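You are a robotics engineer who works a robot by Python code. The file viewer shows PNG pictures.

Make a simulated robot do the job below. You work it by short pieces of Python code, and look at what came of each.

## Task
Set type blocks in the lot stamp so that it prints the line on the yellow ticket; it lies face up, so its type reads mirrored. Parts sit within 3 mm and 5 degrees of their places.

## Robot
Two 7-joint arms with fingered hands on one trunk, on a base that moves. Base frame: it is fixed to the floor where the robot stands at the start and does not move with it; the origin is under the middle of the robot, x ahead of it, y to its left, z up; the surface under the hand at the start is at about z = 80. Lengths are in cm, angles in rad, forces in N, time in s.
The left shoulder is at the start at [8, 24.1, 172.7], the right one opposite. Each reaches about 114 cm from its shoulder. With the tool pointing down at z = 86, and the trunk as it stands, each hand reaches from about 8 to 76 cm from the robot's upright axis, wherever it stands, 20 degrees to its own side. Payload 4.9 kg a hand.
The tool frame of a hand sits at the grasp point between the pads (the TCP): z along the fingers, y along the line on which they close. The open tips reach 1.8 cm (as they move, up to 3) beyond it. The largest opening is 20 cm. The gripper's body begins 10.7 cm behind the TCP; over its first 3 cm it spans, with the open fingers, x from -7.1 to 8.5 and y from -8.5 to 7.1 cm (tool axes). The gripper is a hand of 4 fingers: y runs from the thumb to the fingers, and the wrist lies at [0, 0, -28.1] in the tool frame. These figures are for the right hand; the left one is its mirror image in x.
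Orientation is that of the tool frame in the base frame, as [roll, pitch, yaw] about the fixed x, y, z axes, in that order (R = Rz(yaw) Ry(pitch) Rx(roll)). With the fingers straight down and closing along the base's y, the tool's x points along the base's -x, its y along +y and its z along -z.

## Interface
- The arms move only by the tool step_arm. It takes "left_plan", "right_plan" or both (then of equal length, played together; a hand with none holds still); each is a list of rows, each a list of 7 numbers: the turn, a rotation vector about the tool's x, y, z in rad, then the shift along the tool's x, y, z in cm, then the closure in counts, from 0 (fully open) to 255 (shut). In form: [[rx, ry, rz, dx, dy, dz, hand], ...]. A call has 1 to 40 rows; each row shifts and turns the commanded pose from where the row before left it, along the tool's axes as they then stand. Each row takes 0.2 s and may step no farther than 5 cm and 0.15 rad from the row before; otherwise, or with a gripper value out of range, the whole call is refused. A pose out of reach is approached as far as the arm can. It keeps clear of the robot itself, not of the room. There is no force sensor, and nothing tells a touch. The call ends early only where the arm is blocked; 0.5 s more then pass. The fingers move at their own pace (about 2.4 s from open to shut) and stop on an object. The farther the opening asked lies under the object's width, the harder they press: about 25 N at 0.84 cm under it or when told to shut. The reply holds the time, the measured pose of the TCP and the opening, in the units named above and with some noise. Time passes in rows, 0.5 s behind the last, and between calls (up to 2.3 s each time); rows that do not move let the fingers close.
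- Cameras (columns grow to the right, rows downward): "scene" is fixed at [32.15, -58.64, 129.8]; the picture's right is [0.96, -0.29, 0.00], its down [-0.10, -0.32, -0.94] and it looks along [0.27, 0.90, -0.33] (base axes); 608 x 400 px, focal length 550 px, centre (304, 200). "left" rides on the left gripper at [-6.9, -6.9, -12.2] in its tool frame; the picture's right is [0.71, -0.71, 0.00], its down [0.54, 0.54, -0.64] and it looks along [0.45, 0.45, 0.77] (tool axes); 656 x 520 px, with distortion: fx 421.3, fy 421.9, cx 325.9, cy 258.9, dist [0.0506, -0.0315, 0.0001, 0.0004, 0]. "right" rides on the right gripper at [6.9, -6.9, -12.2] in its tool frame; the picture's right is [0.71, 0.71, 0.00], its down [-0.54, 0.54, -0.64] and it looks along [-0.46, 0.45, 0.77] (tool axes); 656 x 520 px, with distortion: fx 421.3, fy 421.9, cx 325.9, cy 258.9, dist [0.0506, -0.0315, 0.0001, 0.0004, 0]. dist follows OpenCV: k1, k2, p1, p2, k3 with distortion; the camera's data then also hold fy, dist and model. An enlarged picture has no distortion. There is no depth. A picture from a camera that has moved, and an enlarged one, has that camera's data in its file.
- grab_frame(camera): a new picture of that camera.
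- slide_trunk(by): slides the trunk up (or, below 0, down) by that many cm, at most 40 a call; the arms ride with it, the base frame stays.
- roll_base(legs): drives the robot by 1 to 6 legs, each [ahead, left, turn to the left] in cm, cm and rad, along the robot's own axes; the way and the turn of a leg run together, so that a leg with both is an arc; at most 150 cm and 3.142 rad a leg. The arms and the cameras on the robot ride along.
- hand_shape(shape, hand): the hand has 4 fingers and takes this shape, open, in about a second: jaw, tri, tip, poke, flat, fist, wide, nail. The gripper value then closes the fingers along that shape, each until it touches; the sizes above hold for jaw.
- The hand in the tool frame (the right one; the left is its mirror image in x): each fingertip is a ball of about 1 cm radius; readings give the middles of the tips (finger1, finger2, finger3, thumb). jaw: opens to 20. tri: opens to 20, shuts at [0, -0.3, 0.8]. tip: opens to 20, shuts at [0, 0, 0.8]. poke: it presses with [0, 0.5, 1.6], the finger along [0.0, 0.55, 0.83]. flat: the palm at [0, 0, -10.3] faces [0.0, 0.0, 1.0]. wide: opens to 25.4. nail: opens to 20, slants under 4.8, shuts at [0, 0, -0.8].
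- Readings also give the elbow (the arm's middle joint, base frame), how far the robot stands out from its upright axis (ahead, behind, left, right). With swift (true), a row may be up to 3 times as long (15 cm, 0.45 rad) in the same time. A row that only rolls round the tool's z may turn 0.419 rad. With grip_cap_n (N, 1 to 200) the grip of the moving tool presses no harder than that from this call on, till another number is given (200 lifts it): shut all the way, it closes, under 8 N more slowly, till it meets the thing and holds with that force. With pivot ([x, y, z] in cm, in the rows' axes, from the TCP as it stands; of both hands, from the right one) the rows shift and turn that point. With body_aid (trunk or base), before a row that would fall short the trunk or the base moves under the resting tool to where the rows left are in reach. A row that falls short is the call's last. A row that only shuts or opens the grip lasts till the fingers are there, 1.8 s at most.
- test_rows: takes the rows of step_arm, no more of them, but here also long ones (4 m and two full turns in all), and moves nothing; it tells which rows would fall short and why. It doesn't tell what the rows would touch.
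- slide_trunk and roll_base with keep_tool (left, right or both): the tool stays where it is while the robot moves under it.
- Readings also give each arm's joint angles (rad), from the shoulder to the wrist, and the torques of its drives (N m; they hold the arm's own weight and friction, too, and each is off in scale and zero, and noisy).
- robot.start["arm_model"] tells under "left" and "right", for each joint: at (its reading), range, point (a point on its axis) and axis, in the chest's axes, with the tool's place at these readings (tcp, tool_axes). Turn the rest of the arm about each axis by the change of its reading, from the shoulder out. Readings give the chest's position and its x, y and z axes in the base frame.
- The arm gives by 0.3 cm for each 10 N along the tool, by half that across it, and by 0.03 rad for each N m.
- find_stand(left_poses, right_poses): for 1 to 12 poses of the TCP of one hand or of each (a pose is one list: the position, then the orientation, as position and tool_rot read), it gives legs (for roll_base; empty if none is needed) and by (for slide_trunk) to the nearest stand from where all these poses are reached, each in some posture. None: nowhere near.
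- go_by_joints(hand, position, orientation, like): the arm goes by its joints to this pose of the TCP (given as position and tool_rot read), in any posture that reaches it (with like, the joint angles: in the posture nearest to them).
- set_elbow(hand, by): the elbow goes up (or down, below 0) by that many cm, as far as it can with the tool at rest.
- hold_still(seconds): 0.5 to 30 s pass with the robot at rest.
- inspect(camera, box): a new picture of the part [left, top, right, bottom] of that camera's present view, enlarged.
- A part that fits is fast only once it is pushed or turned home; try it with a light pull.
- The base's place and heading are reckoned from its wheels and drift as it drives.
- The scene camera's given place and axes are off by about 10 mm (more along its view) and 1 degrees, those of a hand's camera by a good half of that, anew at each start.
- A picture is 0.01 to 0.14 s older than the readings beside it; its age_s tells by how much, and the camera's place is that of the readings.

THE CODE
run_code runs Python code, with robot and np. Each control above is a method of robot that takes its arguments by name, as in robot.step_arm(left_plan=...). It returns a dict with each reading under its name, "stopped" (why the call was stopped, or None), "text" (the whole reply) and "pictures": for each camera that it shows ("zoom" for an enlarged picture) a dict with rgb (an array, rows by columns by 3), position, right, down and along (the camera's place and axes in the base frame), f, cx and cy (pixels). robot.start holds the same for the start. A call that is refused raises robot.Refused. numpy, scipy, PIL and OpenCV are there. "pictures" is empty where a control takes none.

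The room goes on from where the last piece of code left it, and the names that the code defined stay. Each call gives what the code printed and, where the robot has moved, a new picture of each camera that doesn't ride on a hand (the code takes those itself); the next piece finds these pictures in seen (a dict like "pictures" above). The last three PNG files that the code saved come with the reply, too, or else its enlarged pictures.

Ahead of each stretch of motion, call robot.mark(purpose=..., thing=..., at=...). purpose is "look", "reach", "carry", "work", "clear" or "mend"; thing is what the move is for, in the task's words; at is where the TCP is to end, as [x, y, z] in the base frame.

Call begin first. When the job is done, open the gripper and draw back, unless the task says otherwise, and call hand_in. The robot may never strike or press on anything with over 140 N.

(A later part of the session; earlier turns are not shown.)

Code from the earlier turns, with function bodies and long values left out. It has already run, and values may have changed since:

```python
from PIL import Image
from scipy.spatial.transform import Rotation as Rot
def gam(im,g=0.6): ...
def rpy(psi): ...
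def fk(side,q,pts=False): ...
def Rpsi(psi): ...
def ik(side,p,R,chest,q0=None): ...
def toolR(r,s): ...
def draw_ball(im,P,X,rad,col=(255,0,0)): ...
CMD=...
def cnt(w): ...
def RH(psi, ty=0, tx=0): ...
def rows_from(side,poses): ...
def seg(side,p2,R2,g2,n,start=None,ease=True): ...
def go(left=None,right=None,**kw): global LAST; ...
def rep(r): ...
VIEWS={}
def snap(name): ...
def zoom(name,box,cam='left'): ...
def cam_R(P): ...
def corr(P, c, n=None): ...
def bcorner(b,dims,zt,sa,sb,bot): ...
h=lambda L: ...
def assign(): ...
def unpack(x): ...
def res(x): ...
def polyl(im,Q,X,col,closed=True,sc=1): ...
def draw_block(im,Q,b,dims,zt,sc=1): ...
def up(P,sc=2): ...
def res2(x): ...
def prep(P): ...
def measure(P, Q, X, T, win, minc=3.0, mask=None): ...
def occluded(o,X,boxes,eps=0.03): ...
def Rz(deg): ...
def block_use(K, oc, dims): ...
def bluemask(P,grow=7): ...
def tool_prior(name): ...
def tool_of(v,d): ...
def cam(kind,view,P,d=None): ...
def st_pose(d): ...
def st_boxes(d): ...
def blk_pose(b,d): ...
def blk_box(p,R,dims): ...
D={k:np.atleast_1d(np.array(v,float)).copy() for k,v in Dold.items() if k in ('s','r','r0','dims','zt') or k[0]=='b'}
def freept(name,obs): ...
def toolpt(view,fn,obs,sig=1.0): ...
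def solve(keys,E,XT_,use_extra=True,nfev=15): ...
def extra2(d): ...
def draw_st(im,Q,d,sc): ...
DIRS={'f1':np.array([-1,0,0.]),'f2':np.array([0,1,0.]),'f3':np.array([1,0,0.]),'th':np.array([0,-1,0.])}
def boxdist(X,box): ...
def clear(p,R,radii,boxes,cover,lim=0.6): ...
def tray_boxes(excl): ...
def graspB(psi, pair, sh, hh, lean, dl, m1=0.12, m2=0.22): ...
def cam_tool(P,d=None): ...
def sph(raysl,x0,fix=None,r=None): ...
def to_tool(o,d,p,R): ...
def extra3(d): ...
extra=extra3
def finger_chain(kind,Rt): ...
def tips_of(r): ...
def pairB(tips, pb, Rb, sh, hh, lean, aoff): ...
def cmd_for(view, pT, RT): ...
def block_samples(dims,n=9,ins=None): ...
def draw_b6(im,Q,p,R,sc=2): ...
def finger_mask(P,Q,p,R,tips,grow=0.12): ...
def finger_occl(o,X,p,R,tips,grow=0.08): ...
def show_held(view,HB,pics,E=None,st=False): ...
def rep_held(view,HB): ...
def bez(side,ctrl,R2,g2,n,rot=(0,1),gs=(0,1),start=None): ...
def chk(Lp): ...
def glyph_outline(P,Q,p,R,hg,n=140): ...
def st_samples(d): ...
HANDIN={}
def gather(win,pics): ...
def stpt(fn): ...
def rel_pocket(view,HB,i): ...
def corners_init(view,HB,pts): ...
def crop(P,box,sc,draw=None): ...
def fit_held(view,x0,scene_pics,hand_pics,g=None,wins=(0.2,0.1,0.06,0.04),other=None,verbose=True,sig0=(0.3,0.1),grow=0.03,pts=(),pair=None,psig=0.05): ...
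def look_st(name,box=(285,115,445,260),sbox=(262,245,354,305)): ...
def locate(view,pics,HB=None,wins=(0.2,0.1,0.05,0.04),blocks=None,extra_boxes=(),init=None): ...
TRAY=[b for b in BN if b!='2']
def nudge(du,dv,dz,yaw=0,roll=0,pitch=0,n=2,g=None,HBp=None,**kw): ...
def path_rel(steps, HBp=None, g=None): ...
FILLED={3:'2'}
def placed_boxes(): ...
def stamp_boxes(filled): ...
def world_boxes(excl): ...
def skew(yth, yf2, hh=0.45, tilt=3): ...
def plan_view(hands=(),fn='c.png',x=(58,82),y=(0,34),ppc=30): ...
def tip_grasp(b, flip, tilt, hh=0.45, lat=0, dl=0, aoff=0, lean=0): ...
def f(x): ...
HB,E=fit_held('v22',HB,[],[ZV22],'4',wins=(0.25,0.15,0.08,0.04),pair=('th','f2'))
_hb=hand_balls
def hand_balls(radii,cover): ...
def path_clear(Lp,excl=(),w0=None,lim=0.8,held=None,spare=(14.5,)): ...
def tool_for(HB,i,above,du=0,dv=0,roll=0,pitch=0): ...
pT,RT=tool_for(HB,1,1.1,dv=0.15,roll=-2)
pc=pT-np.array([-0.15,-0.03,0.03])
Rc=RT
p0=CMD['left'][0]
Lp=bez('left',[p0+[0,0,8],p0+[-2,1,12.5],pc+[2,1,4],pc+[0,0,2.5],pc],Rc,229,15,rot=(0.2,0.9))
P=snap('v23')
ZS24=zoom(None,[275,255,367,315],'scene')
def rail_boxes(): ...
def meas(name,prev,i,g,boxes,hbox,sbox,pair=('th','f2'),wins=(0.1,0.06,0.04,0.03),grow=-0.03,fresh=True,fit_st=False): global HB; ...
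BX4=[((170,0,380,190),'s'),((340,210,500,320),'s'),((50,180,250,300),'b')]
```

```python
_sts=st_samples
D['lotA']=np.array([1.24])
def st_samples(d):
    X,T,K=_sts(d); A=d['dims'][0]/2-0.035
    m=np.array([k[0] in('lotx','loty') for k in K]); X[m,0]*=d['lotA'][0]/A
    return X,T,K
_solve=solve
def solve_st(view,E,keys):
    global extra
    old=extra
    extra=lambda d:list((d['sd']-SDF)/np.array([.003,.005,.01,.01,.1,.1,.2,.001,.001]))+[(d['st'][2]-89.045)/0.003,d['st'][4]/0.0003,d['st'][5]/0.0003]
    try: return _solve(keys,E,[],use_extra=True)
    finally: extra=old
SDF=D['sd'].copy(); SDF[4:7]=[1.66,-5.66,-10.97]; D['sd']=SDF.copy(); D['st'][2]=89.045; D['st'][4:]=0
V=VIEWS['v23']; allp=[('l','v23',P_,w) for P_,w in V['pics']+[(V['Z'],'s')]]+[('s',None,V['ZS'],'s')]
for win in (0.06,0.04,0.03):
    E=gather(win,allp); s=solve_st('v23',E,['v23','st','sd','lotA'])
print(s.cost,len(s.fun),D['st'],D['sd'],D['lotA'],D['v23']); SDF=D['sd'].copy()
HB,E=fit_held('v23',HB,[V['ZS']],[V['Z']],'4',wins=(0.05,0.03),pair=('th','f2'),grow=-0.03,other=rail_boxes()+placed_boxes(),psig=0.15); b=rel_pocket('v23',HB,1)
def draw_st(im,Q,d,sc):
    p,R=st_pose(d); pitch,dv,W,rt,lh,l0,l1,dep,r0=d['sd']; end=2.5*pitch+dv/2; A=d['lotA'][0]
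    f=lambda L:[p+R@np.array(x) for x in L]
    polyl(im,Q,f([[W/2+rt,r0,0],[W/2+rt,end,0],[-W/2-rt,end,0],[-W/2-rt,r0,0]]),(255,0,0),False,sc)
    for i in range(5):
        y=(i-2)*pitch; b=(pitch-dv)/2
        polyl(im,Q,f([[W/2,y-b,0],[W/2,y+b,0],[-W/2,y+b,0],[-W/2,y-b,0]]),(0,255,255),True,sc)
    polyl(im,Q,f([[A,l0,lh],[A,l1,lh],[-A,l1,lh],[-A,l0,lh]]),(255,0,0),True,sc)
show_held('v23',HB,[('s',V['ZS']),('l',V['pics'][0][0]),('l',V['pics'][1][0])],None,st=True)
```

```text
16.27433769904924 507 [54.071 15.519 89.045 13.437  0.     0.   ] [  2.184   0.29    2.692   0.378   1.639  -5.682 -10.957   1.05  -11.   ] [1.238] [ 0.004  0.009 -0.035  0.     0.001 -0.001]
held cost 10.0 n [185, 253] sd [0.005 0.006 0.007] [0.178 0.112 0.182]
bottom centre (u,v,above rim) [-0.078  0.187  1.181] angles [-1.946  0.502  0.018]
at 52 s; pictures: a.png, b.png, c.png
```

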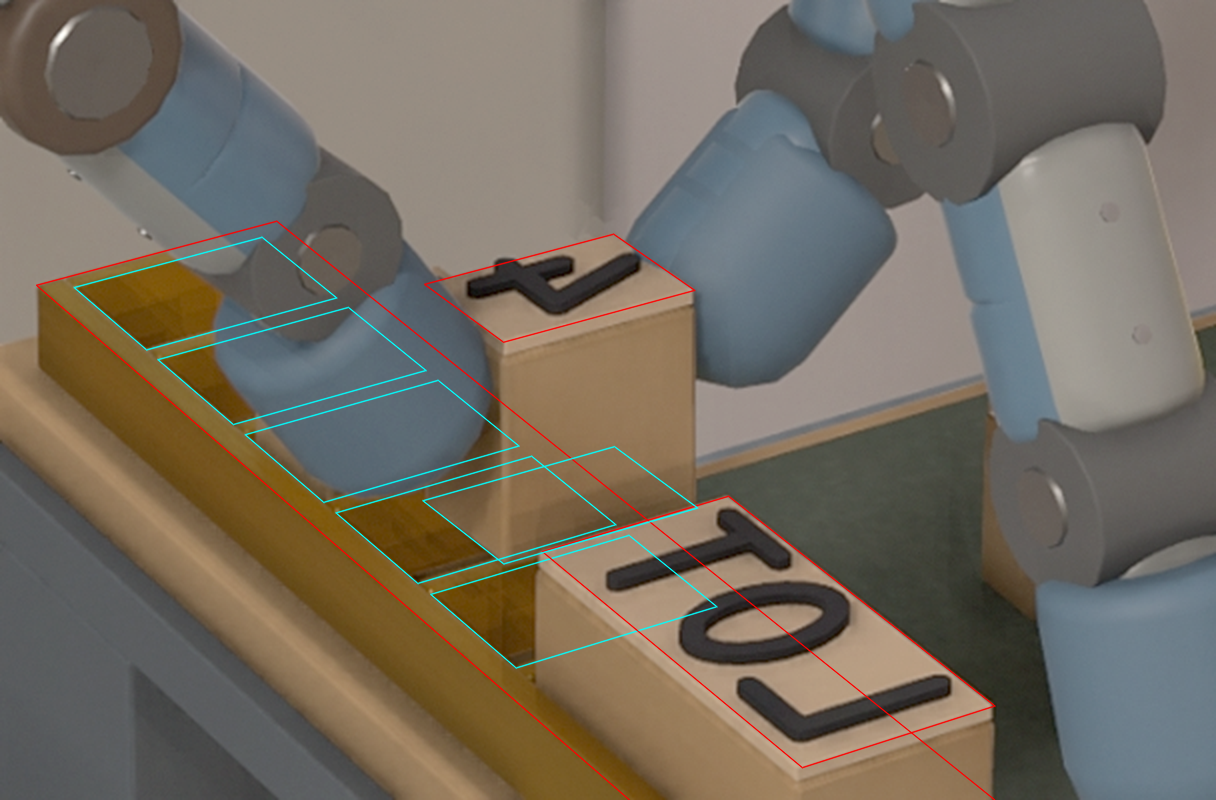

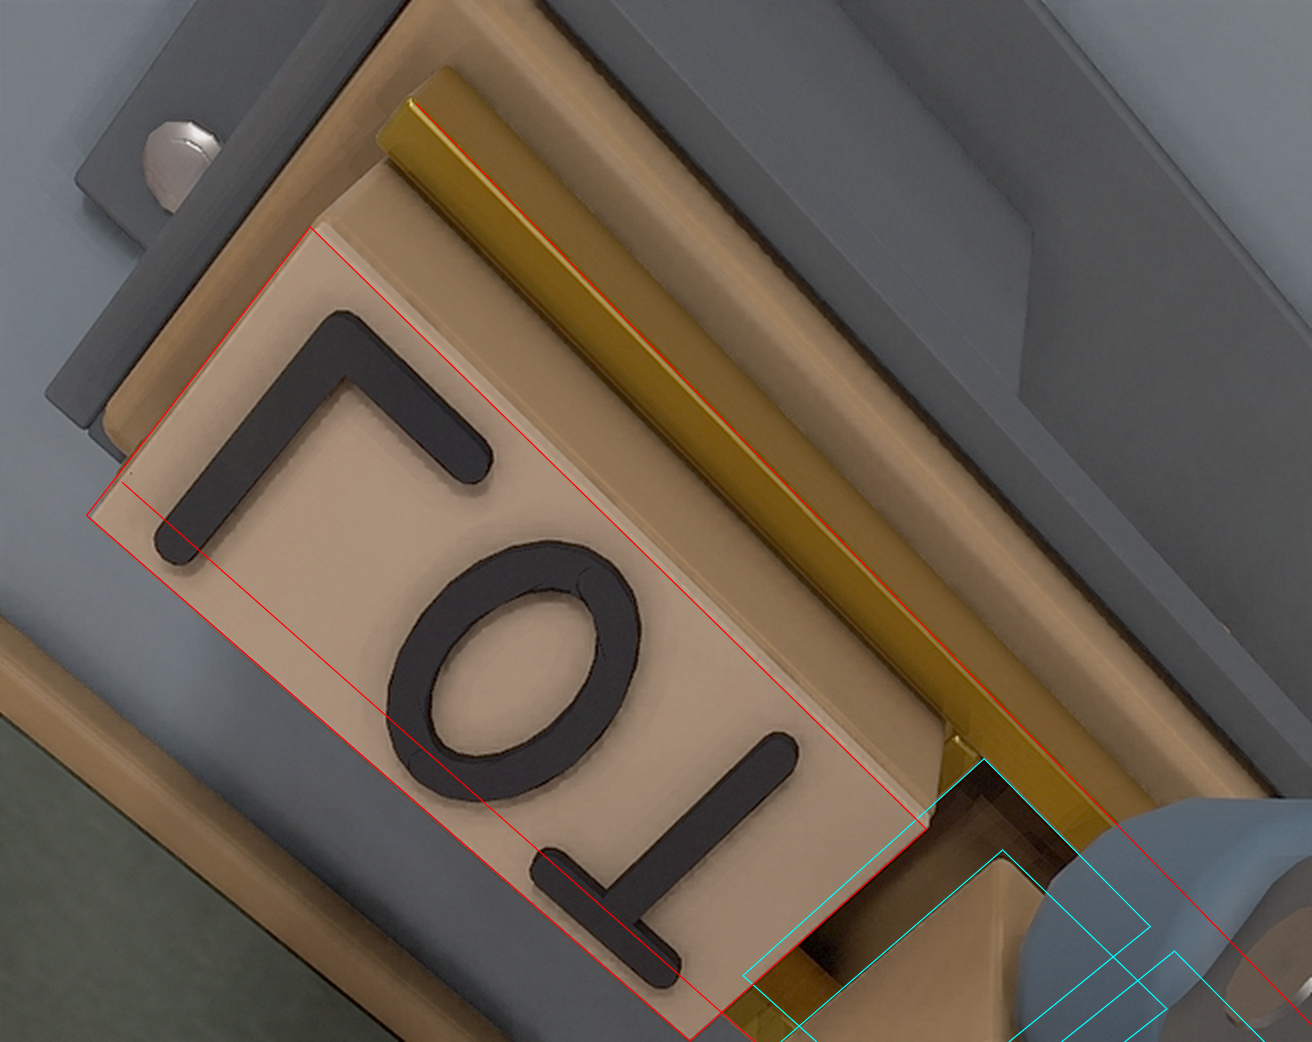

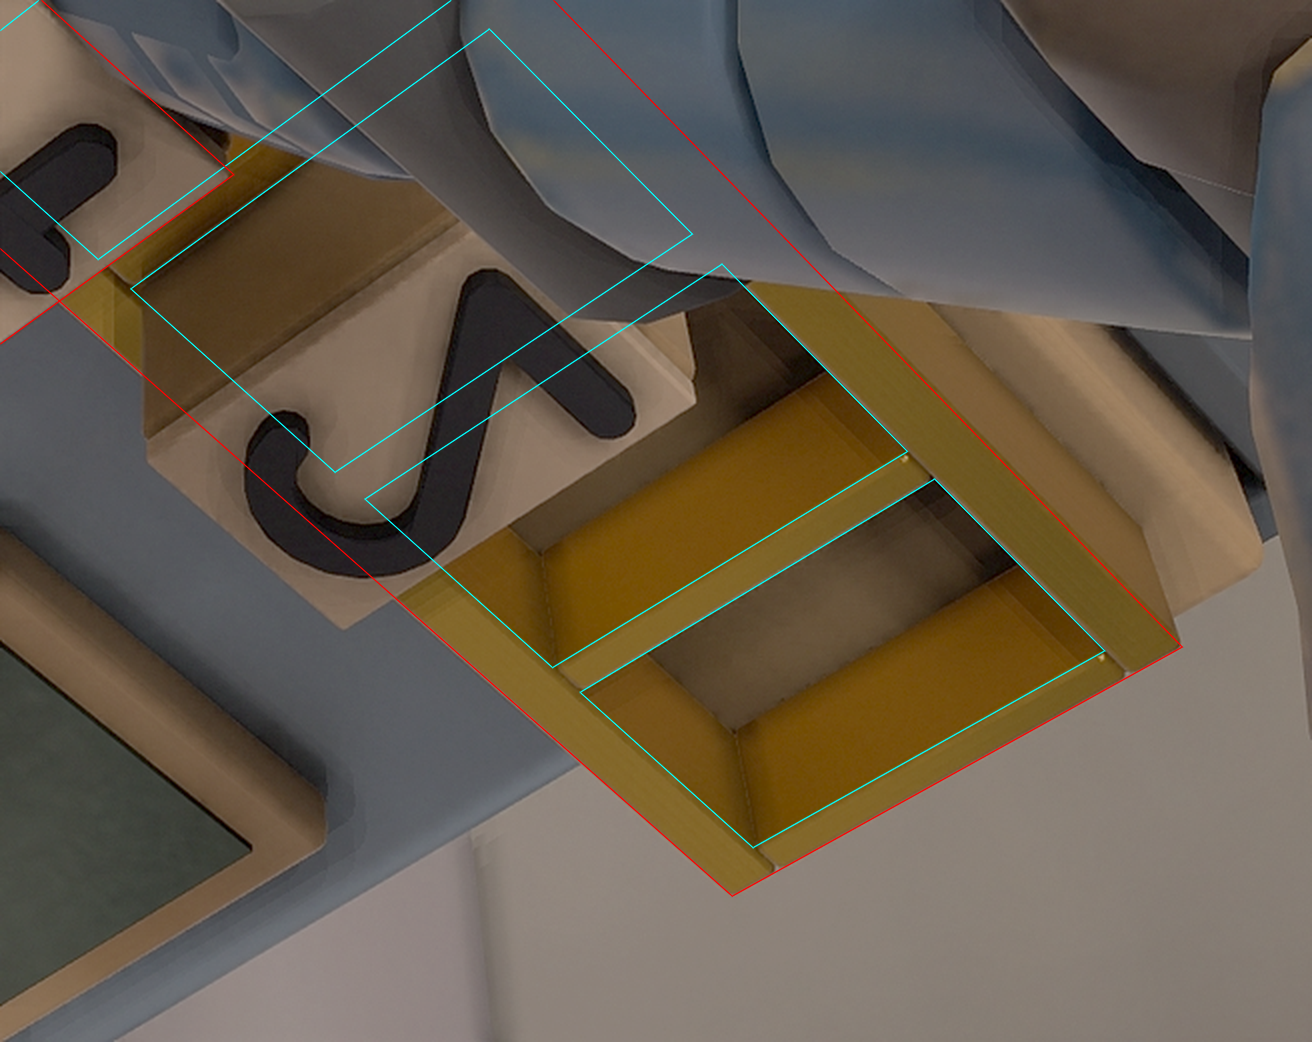

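```python
def goto_block(view,i,above,du,dv,roll,pitch,n):
    pT,RT=tool_for(HB,i,above,du,dv,roll,pitch); pc,Rc=cmd_for(view,pT,RT); return seg('left',pc,Rc,CMD['left'][2],n)
r=go(left=goto_block('v23',1,0.33,0.07,0.08,3.2,-2.2,4))
def meas(name,prev,i,g,boxes,hbox,sbox,pair=('th','f2'),wins=(0.1,0.06,0.04,0.03),grow=-0.03,fresh=True,fit_st=False):
    global HB
    if fresh: snap(name)
    D[name]=np.zeros(6)
    Z=zoom(name,hbox); ZS=zoom(None,sbox,'scene'); VIEWS[name]['ZS']=ZS; VIEWS[name]['Z']=Z
    pics=[(zoom(name,b),w) for b,w in boxes]; VIEWS[name]['pics']=pics
    locate(name,pics+[(Z,'s')],HB,init=prev,extra_boxes=placed_boxes())
    if fit_st:
        pT,RT=tool_of(name,D); HANDIN[id(ZS)]=(name,placed_boxes()+[blk_box(pT+RT@HB[0],RT@HB[1],D['dims']+0.4)])
        so=D['st'].copy()
        for win in (0.06,0.04):
            E=gather(win,[('l',name,P_,w) for P_,w in pics+[(Z,'s')]]+[('s',None,ZS,'s')]); s=solve_st(name,E,[name,'st'])
        print('stamp shift',D['st']-so,round(s.cost,1))
    HB,E=fit_held(name,HB,[ZS],[Z],g,wins=wins,pair=pair,grow=grow,other=rail_boxes()+placed_boxes(),psig=0.15); rep_held(name,HB); b=rel_pocket(name,HB,i)
    show_held(name,HB,[('s',ZS),('l',Z)],E,st=True); return b
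b=meas('v24','v23',1,'4',BX4,(255,125,415,270),(275,255,367,315))
```

```text
t 53.8 stopped None pos [54.93, 11.17, 92.11] err [-0.238 -0.053 -0.004] roterr(mrad) [-0.155  0.422 -1.139] w 2.5
 tips [[-11.73, -0.05, 0.58], [-0.04, 2.1, 0.68], [11.54, 0.01, 0.55], [0.02, -1.88, 0.72]]  q [-0.319, 0.04, 0.01, 1.754, -0.07, -1.751, 0.543]  tau [-0.22, 16.41, -0.38, 13.88, 0.02, -0.02, 0.14] chest [0.63, -0.08, 159.82]
cam in tool [ -6.88   -6.78  -12.279] [0.4556, 0.4546, 0.7653]
locate 21.9 [('st', 55), ('st', 83), ('b1', 51), ('bL', 46), ('b7', 55), ('bS', 22), ('st', 25)] d [0.032 0.04  0.02 ] [-0.029 -0.328 -0.179] true-cmd [-0.16   0.008  0.057] [ 0.804  0.321 -1.542]
held cost 10.2 n [206, 239] sd [0.005 0.006 0.008] [0.209 0.193 0.212]
in tool [-0.07   0.09   0.074] world euler [ 3.041 -1.989 13.461]
  f2 [ 2.028  0.047 -0.538]
  th [-1.948  0.054 -0.713]
bottom centre (u,v,above rim) [0.106 0.058 0.33 ] angles [ 3.041 -1.989  0.025]
at 54 s; pictures: scene, a.png, b.png
```

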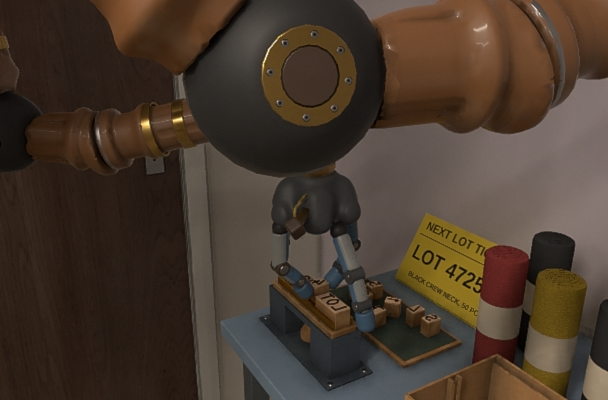

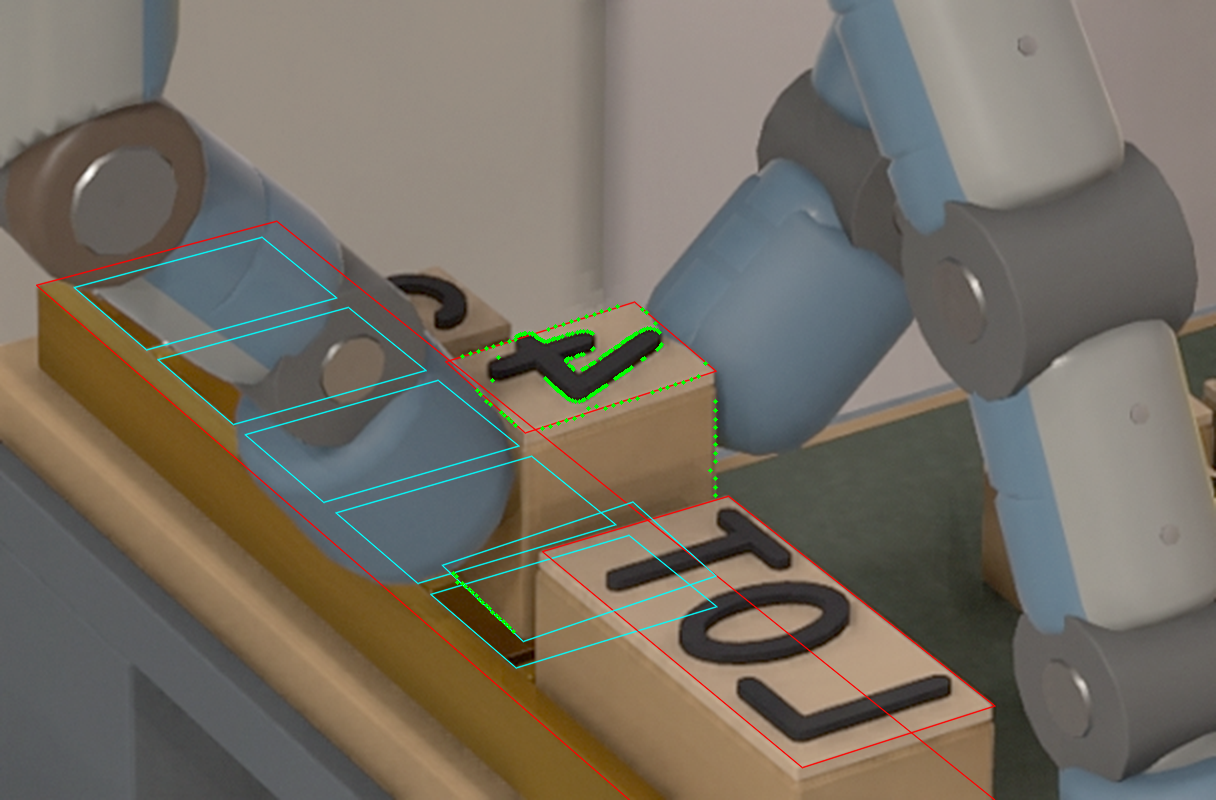

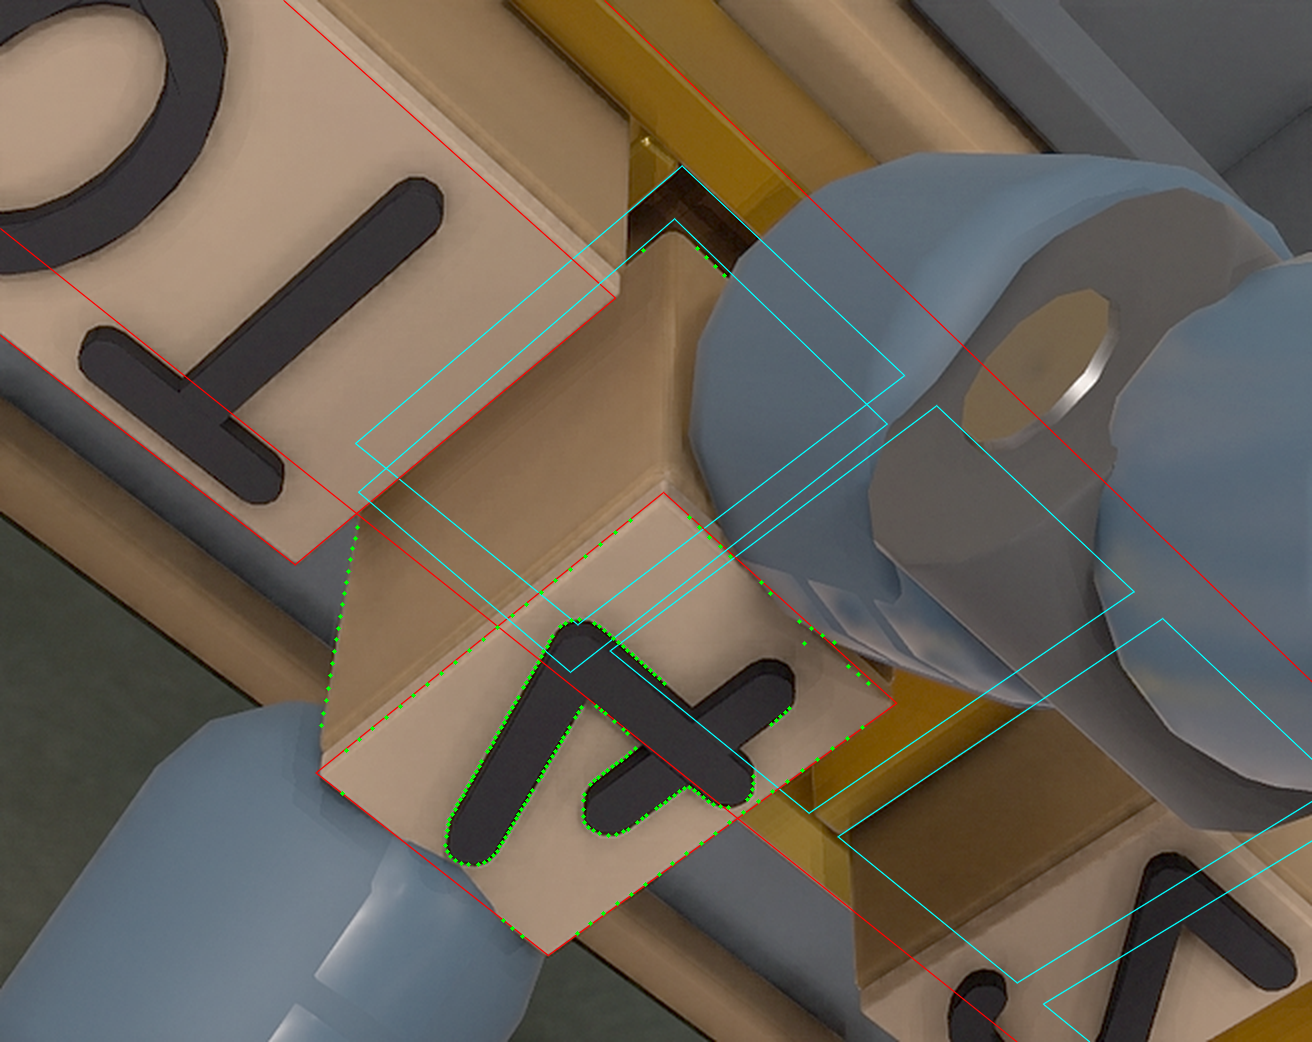

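```python
def block_path(view,i,steps):
    out=[]
    for st_ in steps:
        pT,RT=tool_for(HB,i,st_[2],st_[0],st_[1],st_[3],st_[4]); pc,Rc=cmd_for(view,pT,RT); out.append((pc,Rc,CMD['left'][2]))
    return out
def entry(su,sv,ro,pi):
    # su, sv: side of the leading corner
    return [(-su*0.07,-sv*0.06,0.16,ro,pi),(-su*0.05,-sv*0.05,0.03,ro,pi),(su*0.01,sv*0.01,-0.04,ro,pi),(su*0.06,sv*0.06,-0.12,ro,pi),(su*0.05,sv*0.05,-0.28,ro,pi),(su*0.03,sv*0.03,-0.48,ro*0.75,pi*0.75)]
r=go(left=block_path('v24',1,entry(-1,-1,3.04,-2.0)))
b=meas('v25','v24',1,'4',BX4,(255,125,415,270),(275,255,367,315))
```

```text
t 55.3 stopped None pos [54.85, 11.0, 91.35] err [-0.221 -0.148  0.044] roterr(mrad) [-1.549  2.401  1.002] w 2.52
 tips [[-11.73, -0.05, 0.58], [-0.04, 2.1, 0.68], [11.54, 0.01, 0.55], [0.02, -1.88, 0.72]]  q [-0.316, 0.037, 0.014, 1.738, -0.052, -1.735, 0.541]  tau [-0.7, 15.34, -0.5, 13.48, 0.0, -0.04, 0.12] chest [0.62, -0.09, 159.81]
cam in tool [ -6.676  -6.872 -12.195] [0.4541, 0.4551, 0.7659]
locate 24.7 [('st', 35), ('st', 99), ('b1', 49), ('bL', 41), ('b7', 48), ('bS', 11), ('st', 35)] d [0.047 0.061 0.03 ] [ 1.239  0.248 -0.372] true-cmd [-0.189  0.013  0.067] [ 0.129  2.812 -0.277]
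held cost 5.0 n [169, 221] sd [0.006 0.007 0.009] [0.301 0.313 0.251]
in tool [-0.057  0.1    0.085] world euler [ 2.182 -1.049 13.745]
  f2 [ 2.021  0.027 -0.516]
  th [-1.955  0.05  -0.712]
bottom centre (u,v,above rim) [-0.068 -0.009 -0.481] angles [ 2.181 -1.049  0.308]
at 55 s; pictures: scene, a.png, b.png
```

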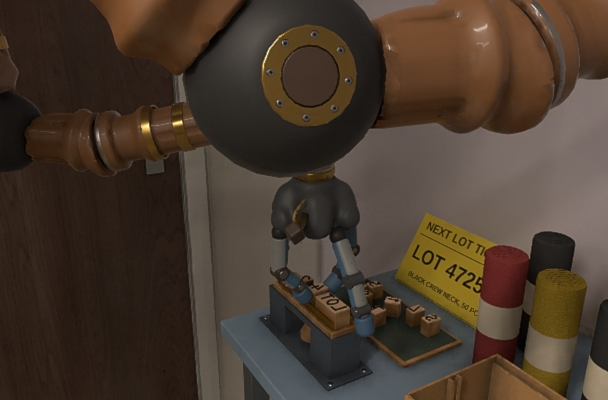

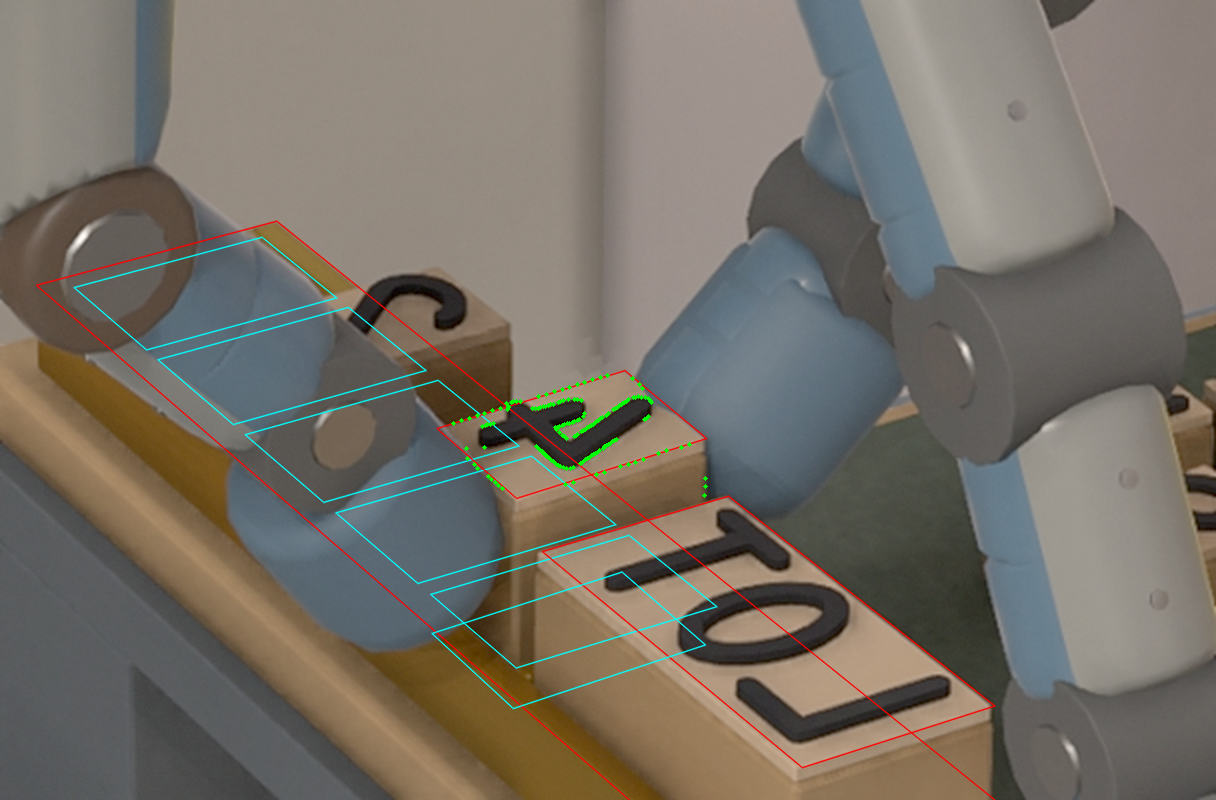

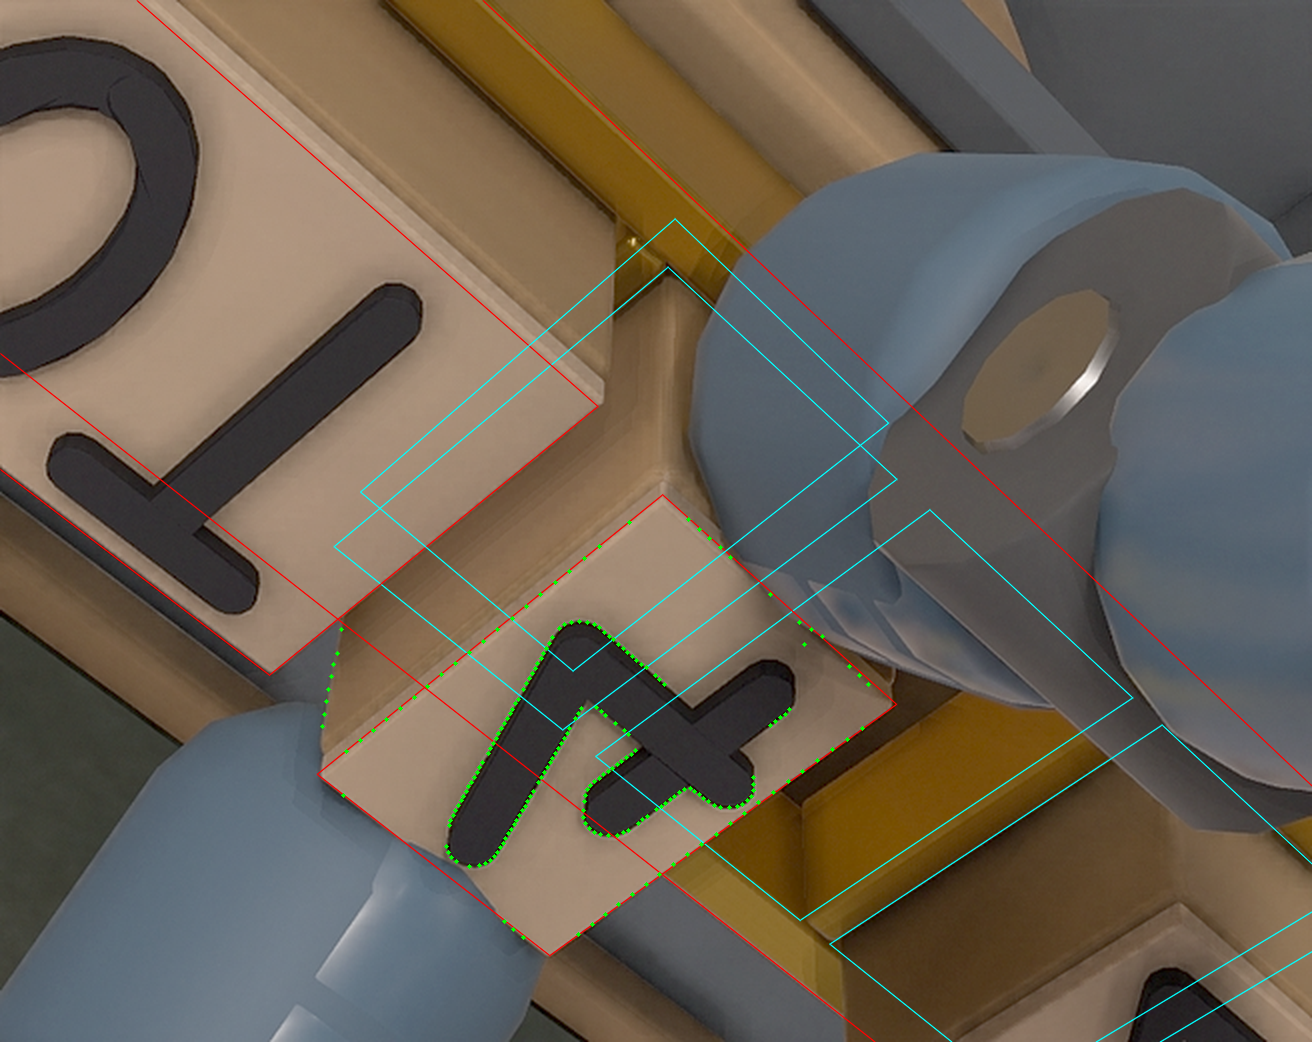

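```python
import inspect as _i
Lp=block_path('v25',1,[(-0.03,0,-0.7,1.3,-0.6),(-0.01,0,-0.92,0.6,-0.3),(0,0,-1.04,0.3,0)])
pT,RT=tool_for(HB,1,-1.04,0,0,0.3,0)
print(clear(pT,RT,{'f1':11.73,'f3':11.54,'f2':2.1,'th':1.88},stamp_boxes([3]),False,1.0))
robot.mark(purpose='carry',thing='type block 4',at=[float(x) for x in Lp[-1][0]])
r=go(left=Lp)
b=meas('v26','v25',1,'4',BX4,(255,125,415,270),(275,255,367,315))
```

```text
{'f2-LOT': 0.48, 'f2-rails': 0.09, 'th-LOT': 0.41, 'th-rails': -0.08, 'th-wood': 0.95, 'f3-rails': 0.9}
t 56.2 stopped None pos [54.95, 11.12, 90.73] err [-0.214 -0.156 -0.019] roterr(mrad) [ 1.92  -0.455 -3.252] w 2.52
 tips [[-11.73, -0.05, 0.58], [-0.04, 2.1, 0.68], [11.54, 0.01, 0.55], [0.02, -1.88, 0.72]]  q [-0.304, 0.035, 0.026, 1.728, -0.016, -1.717, 0.515]  tau [-0.2, 15.34, -0.81, 14.07, 0.06, 0.24, 0.12] chest [0.63, -0.09, 159.81]
cam in tool [ -6.687  -6.872 -12.311] [0.4534, 0.4548, 0.7667]
locate 30.2 [('st', 53), ('st', 93), ('b1', 47), ('bL', 52), ('b7', 45), ('bS', 11), ('st', 47)] d [0.033 0.061 0.045] [ 0.81  -0.929 -0.228] true-cmd [-0.196 -0.006  0.069] [ 2.339 -1.637 -3.76 ]
held cost 3.6 n [190, 213] sd [0.006 0.007 0.009] [0.288 0.374 0.262]
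in tool [-0.085  0.073  0.029] world euler [ 0.085 -0.13  13.405]
  f2 [ 2.052  0.052 -0.567]
  th [-1.923  0.087 -0.773]
bottom centre (u,v,above rim) [-0.035 -0.055 -0.982] angles [ 0.084 -0.13  -0.031]
at 56 s; pictures: scene, a.png, b.png
```

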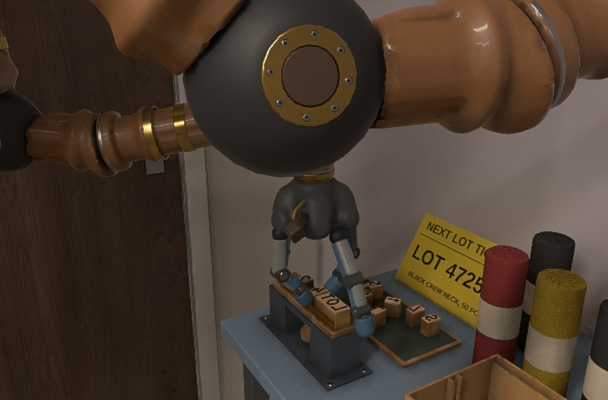

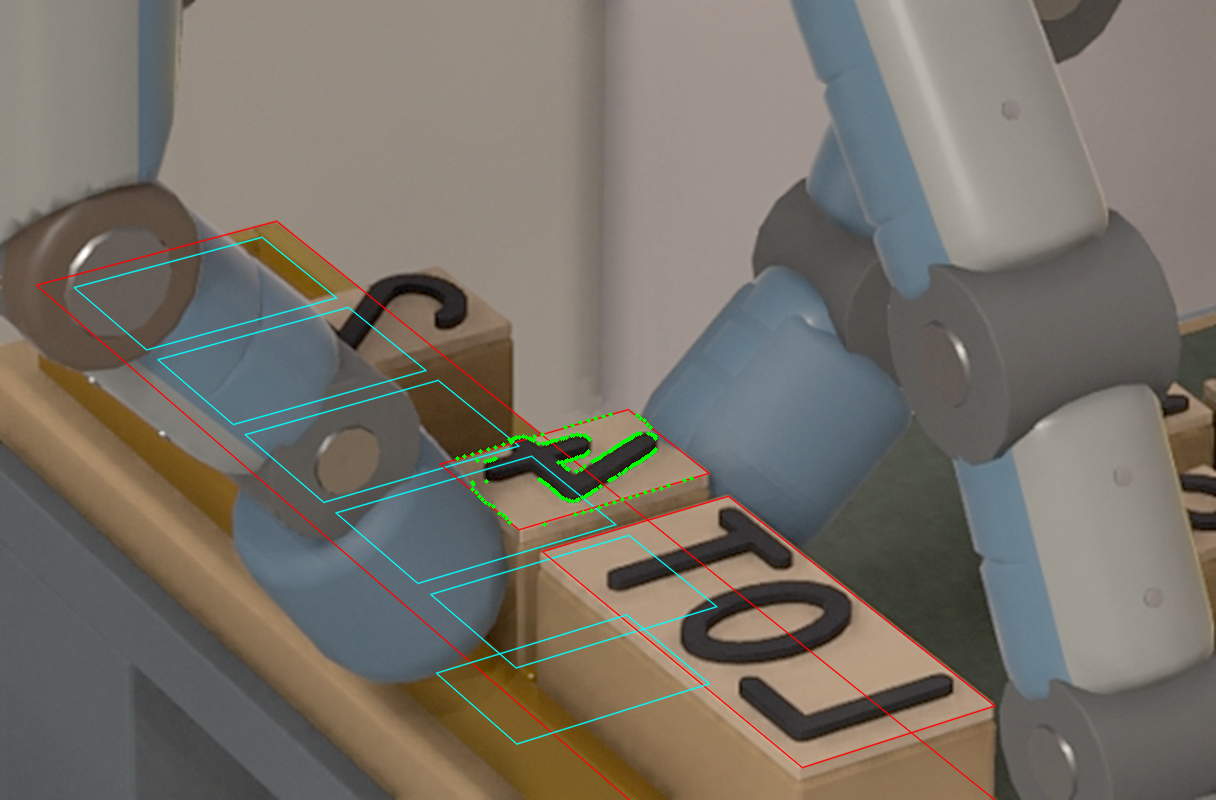

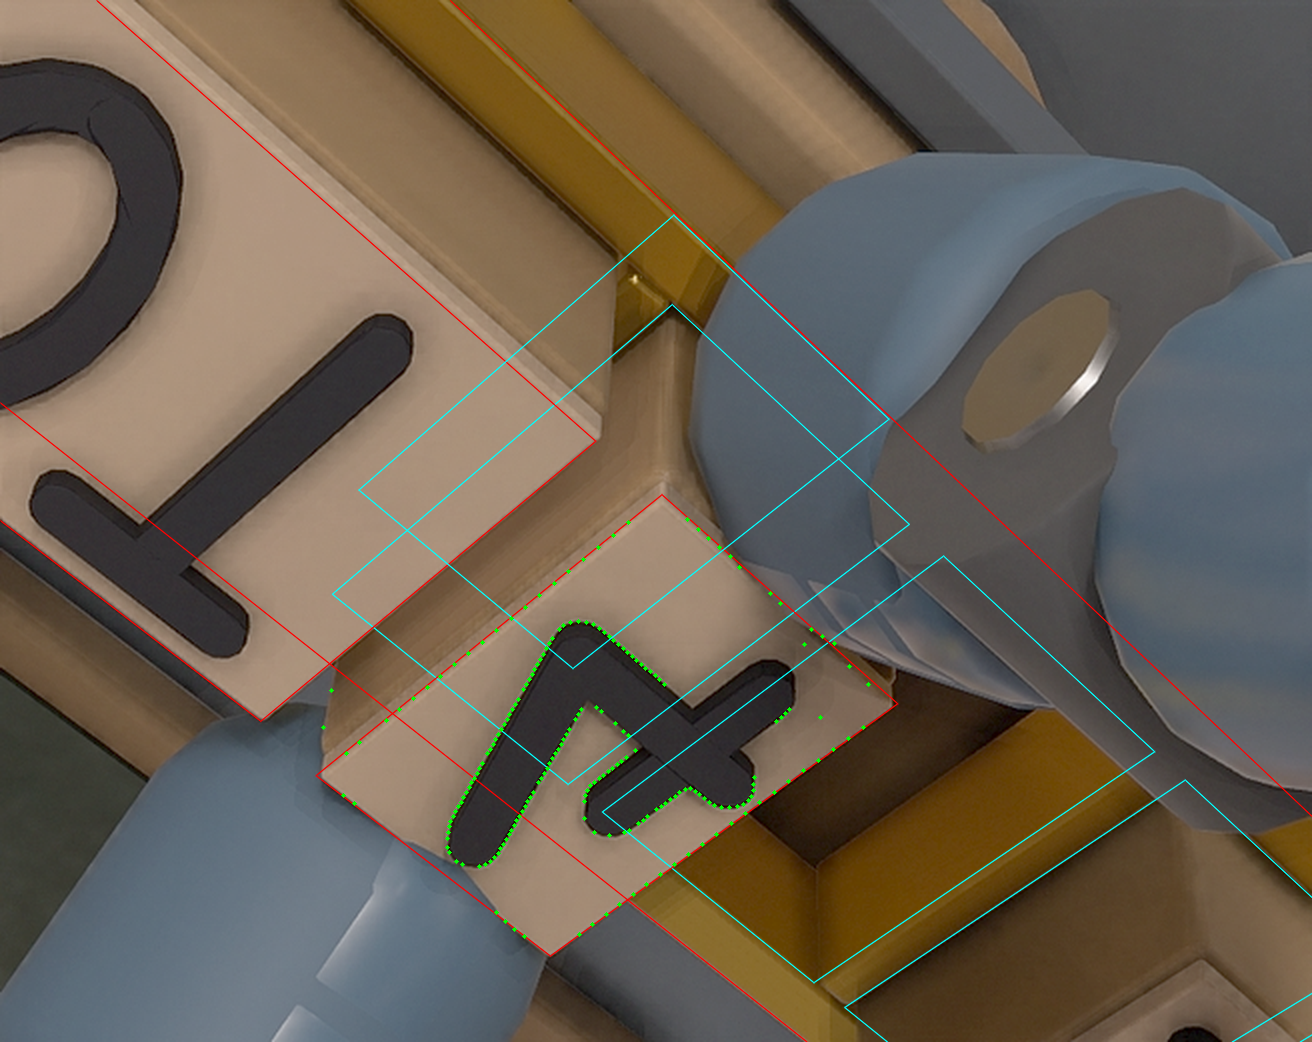

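```python
p,R,g=CMD['left']
top=p+np.array([0.1,0,3.6])
robot.mark(purpose='clear',thing='type block 4',at=[float(x) for x in top])
Lp=[(p,R,211.),(p,R,211.)]+seg('left',top,R,211.,4,start=(p,R,211.))
r=go(left=Lp)
FILLED[1]='4'
snap('v27'); D['v27']=np.zeros(6)
ZS=zoom(None,(275,255,367,315),'scene'); Image.fromarray(up(ZS)).save('a.png')
Image.fromarray(up(VIEWS['v27']['P'])).save('b.png'); print(BX4)
```

```text
t 58.5 stopped None pos [55.0, 11.22, 94.31] err [-0.264 -0.056 -0.039] roterr(mrad) [-0.021 -0.934 -2.251] w 3.38
 tips [[-14.65, -0.03, -1.27], [-0.01, 2.7, 0.73], [14.39, 0.0, -1.17], [-0.05, -2.74, 0.73]]  q [-0.3, 0.047, 0.026, 1.799, -0.016, -1.801, 0.511]  tau [-1.2, 16.04, -0.74, 13.41, -0.03, -0.02, 0.23] chest [0.62, -0.09, 159.81]
cam in tool [ -6.754  -6.801 -12.264] [0.4557, 0.4549, 0.765]
[((170, 0, 380, 190), 's'), ((340, 210, 500, 320), 's'), ((50, 180, 250, 300), 'b')]
at 59 s; pictures: scene, a.png, b.png
```

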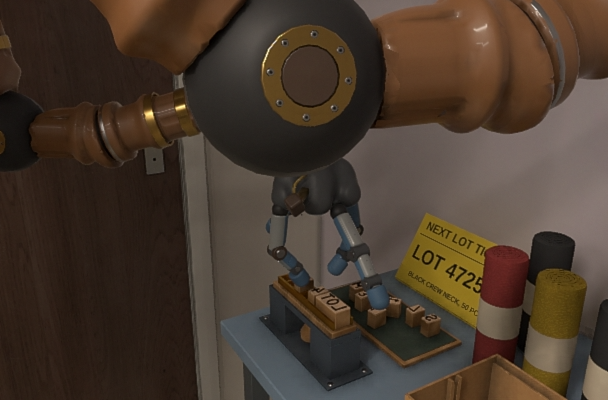

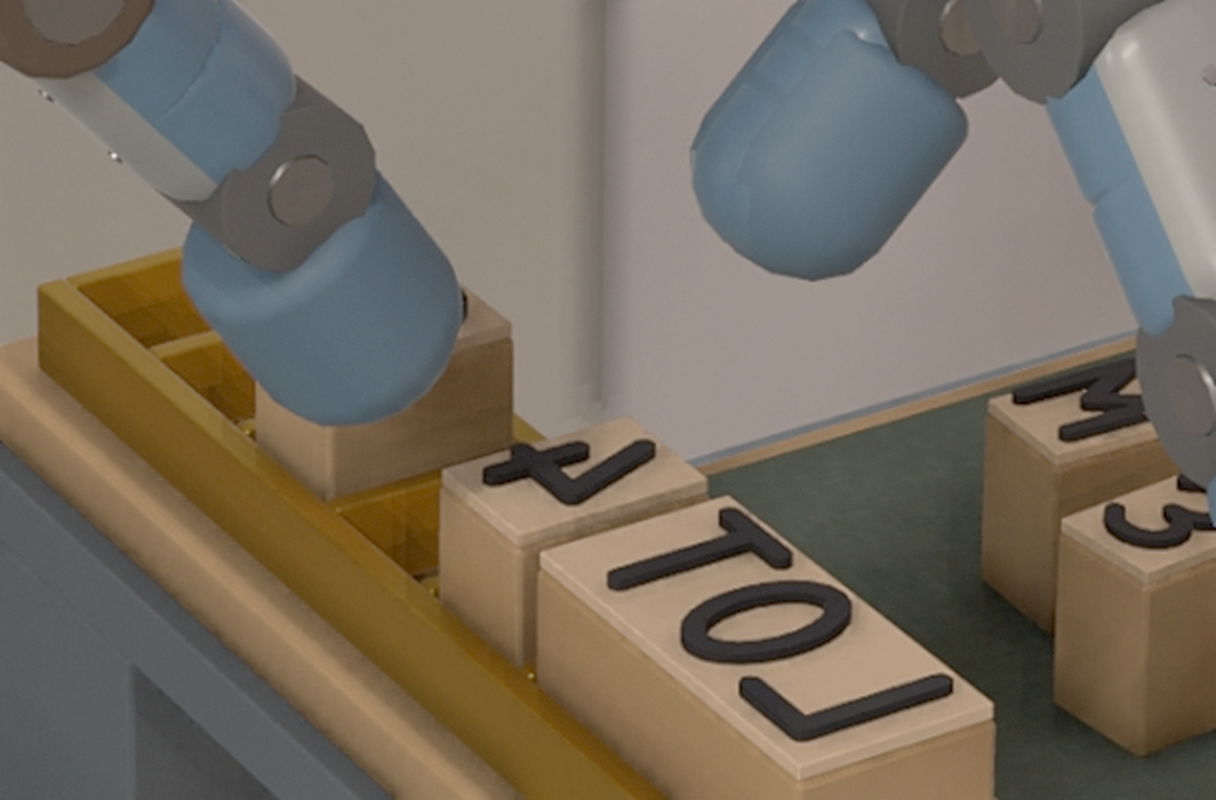

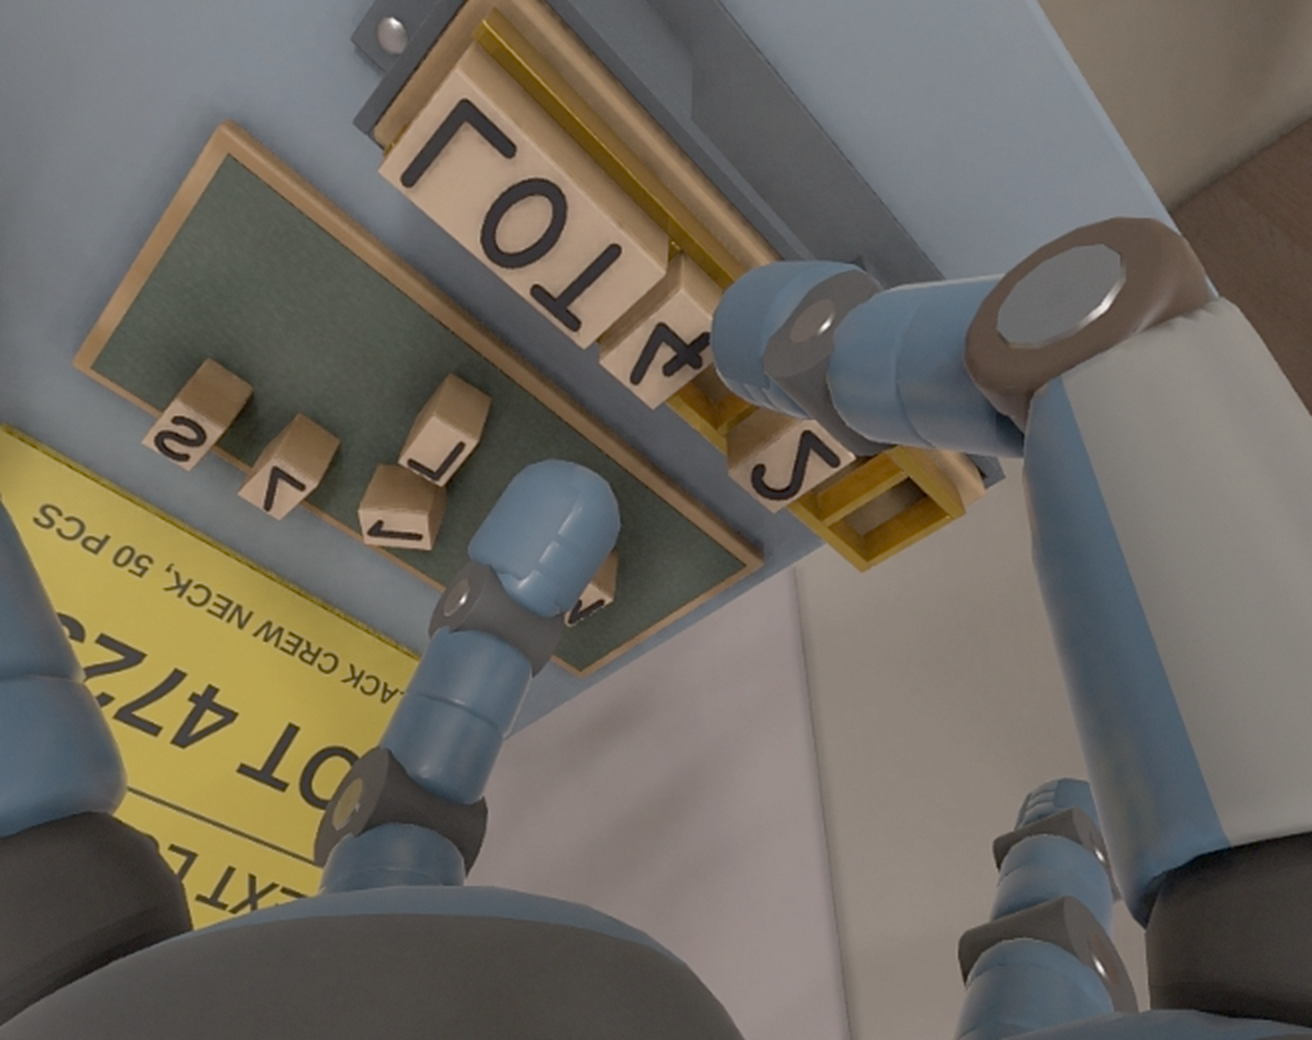

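```python
Z1=zoom('v27',(170,0,380,190)); Z2=zoom('v27',(330,180,500,300)); Z3=zoom('v27',(60,170,260,290)); Z4=zoom('v27',(280,110,400,220))
locate('v27',[(Z1,'s'),(Z2,'s'),(Z3,'b')],None,init='v26',extra_boxes=placed_boxes())
pT,RT=tool_of('v27',D); ps,Rs=st_pose(D)
H4=(RT.T@(ps+Rs@np.array([0,-2*D['sd'][0],1.63])-pT),RT.T@Rs)
H4,E=fit_held('v27',H4,[ZS],[Z4],'4',wins=(0.1,0.06,0.04,0.03),grow=0.0,other=rail_boxes()); rel_pocket('v27',H4,1)
im=up(Z3); Q=cam('l','v27',Z3)
for b in TRAY: draw_b6(im,Q,*blk_pose(b,D))
Image.fromarray(im).save('a.png')
for dl in (0,-5,-8,-11):
  for tilt in (0,-3):
    pg,Rg=tip_grasp('7',True,tilt,hh=0.5,dl=dl)
    B=world_boxes(['7'])
    print(dl,tilt,'open',clear(pg,Rg,{'f1':14.65,'f3':14.45,'f2':2.8,'th':2.8},B,False,1.2),'sq',clear(pg,Rg,{'f1':11.6,'f3':11.5,'f2':2.1,'th':2},B,False,1.2), 'cover',clear(pg,Rg,{'f1':14.65,'f3':14.45,'f2':2.8,'th':2.8},B,True,0.5))
```

```text
locate 16.8 [('st', 68), ('st', 81), ('b1', 52), ('bL', 40), ('b7', 53), ('bS', 44)] d [0.063 0.011 0.001] [ 0.687 -1.093 -1.239] true-cmd [-0.177  0.038 -0.006] [ 1.737 -2.089 -3.576]
held cost 5.7 n [211, 227] sd [0.004 0.004 0.007] [0.259 0.278 0.21 ]
bottom centre (u,v,above rim) [-0.033 -0.019 -1.084] angles [-0.231  0.264 -0.133]
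0 0 open {'f1-roll': -0.72, 'f2-floor': 1.1, 'th-floor': 1.1} sq {'f2-floor': 1.1, 'th-floor': 1.1, 'f1-roll': 0.07, 'f3-5': -0.69} cover {'f1-roll': -1.12}
0 -3 open {'f1-roll': -0.73, 'f2-floor': 1.1, 'th-floor': 1.1} sq {'f2-floor': 1.1, 'th-floor': 1.1, 'f1-floor': 0.72, 'f1-roll': 0.07, 'f3-5': -0.6} cover {'f1-roll': -1.13}
-5 0 open {'f1-roll': 0.47, 'f2-floor': 1.1, 'th-L': 1.14, 'th-floor': 1.1} sq {'f2-floor': 1.1, 'th-floor': 1.1, 'f1-roll': 0.94, 'f3-5': -0.26} cover {'f1-roll': 0.07}
-5 -3 open {'f1-roll': 0.47, 'f2-floor': 1.1, 'th-floor': 1.1} sq {'f2-floor': 1.1, 'th-floor': 1.1, 'f1-floor': 0.72, 'f1-roll': 0.94, 'f3-5': -0.21} cover {'f1-roll': 0.07}
-8 0 open {'f1-roll': 1.19, 'f2-floor': 1.1, 'th-L': 0.99, 'th-floor': 1.1} sq {'f2-floor': 1.1, 'th-floor': 1.1, 'f3-5': 0.3} cover {}
-8 -3 open {'f1-roll': 1.19, 'f2-floor': 1.1, 'th-L': 1.05, 'th-floor': 1.1} sq {'f2-floor': 1.1, 'th-floor': 1.1, 'f1-floor': 0.72, 'f3-5': 0.33} cover {}
-11 0 open {'f2-floor': 1.1, 'th-L': 0.86, 'th-floor': 1.1} sq {'f2-S': 1.12, 'f2-floor': 1.1, 'th-1': 1.15, 'th-floor': 1.1, 'f3-5': 0.87} cover {'th-L': 0.39}
-11 -3 open {'f2-floor': 1.1, 'th-L': 0.91, 'th-floor': 1.1} sq {'f2-S': 1.12, 'f2-floor': 1.1, 'th-1': 1.15, 'th-floor': 1.1, 'f1-floor': 0.72, 'f3-5': 0.89} cover {'th-L': 0.44}
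at 59 s; pictures: a.png
```

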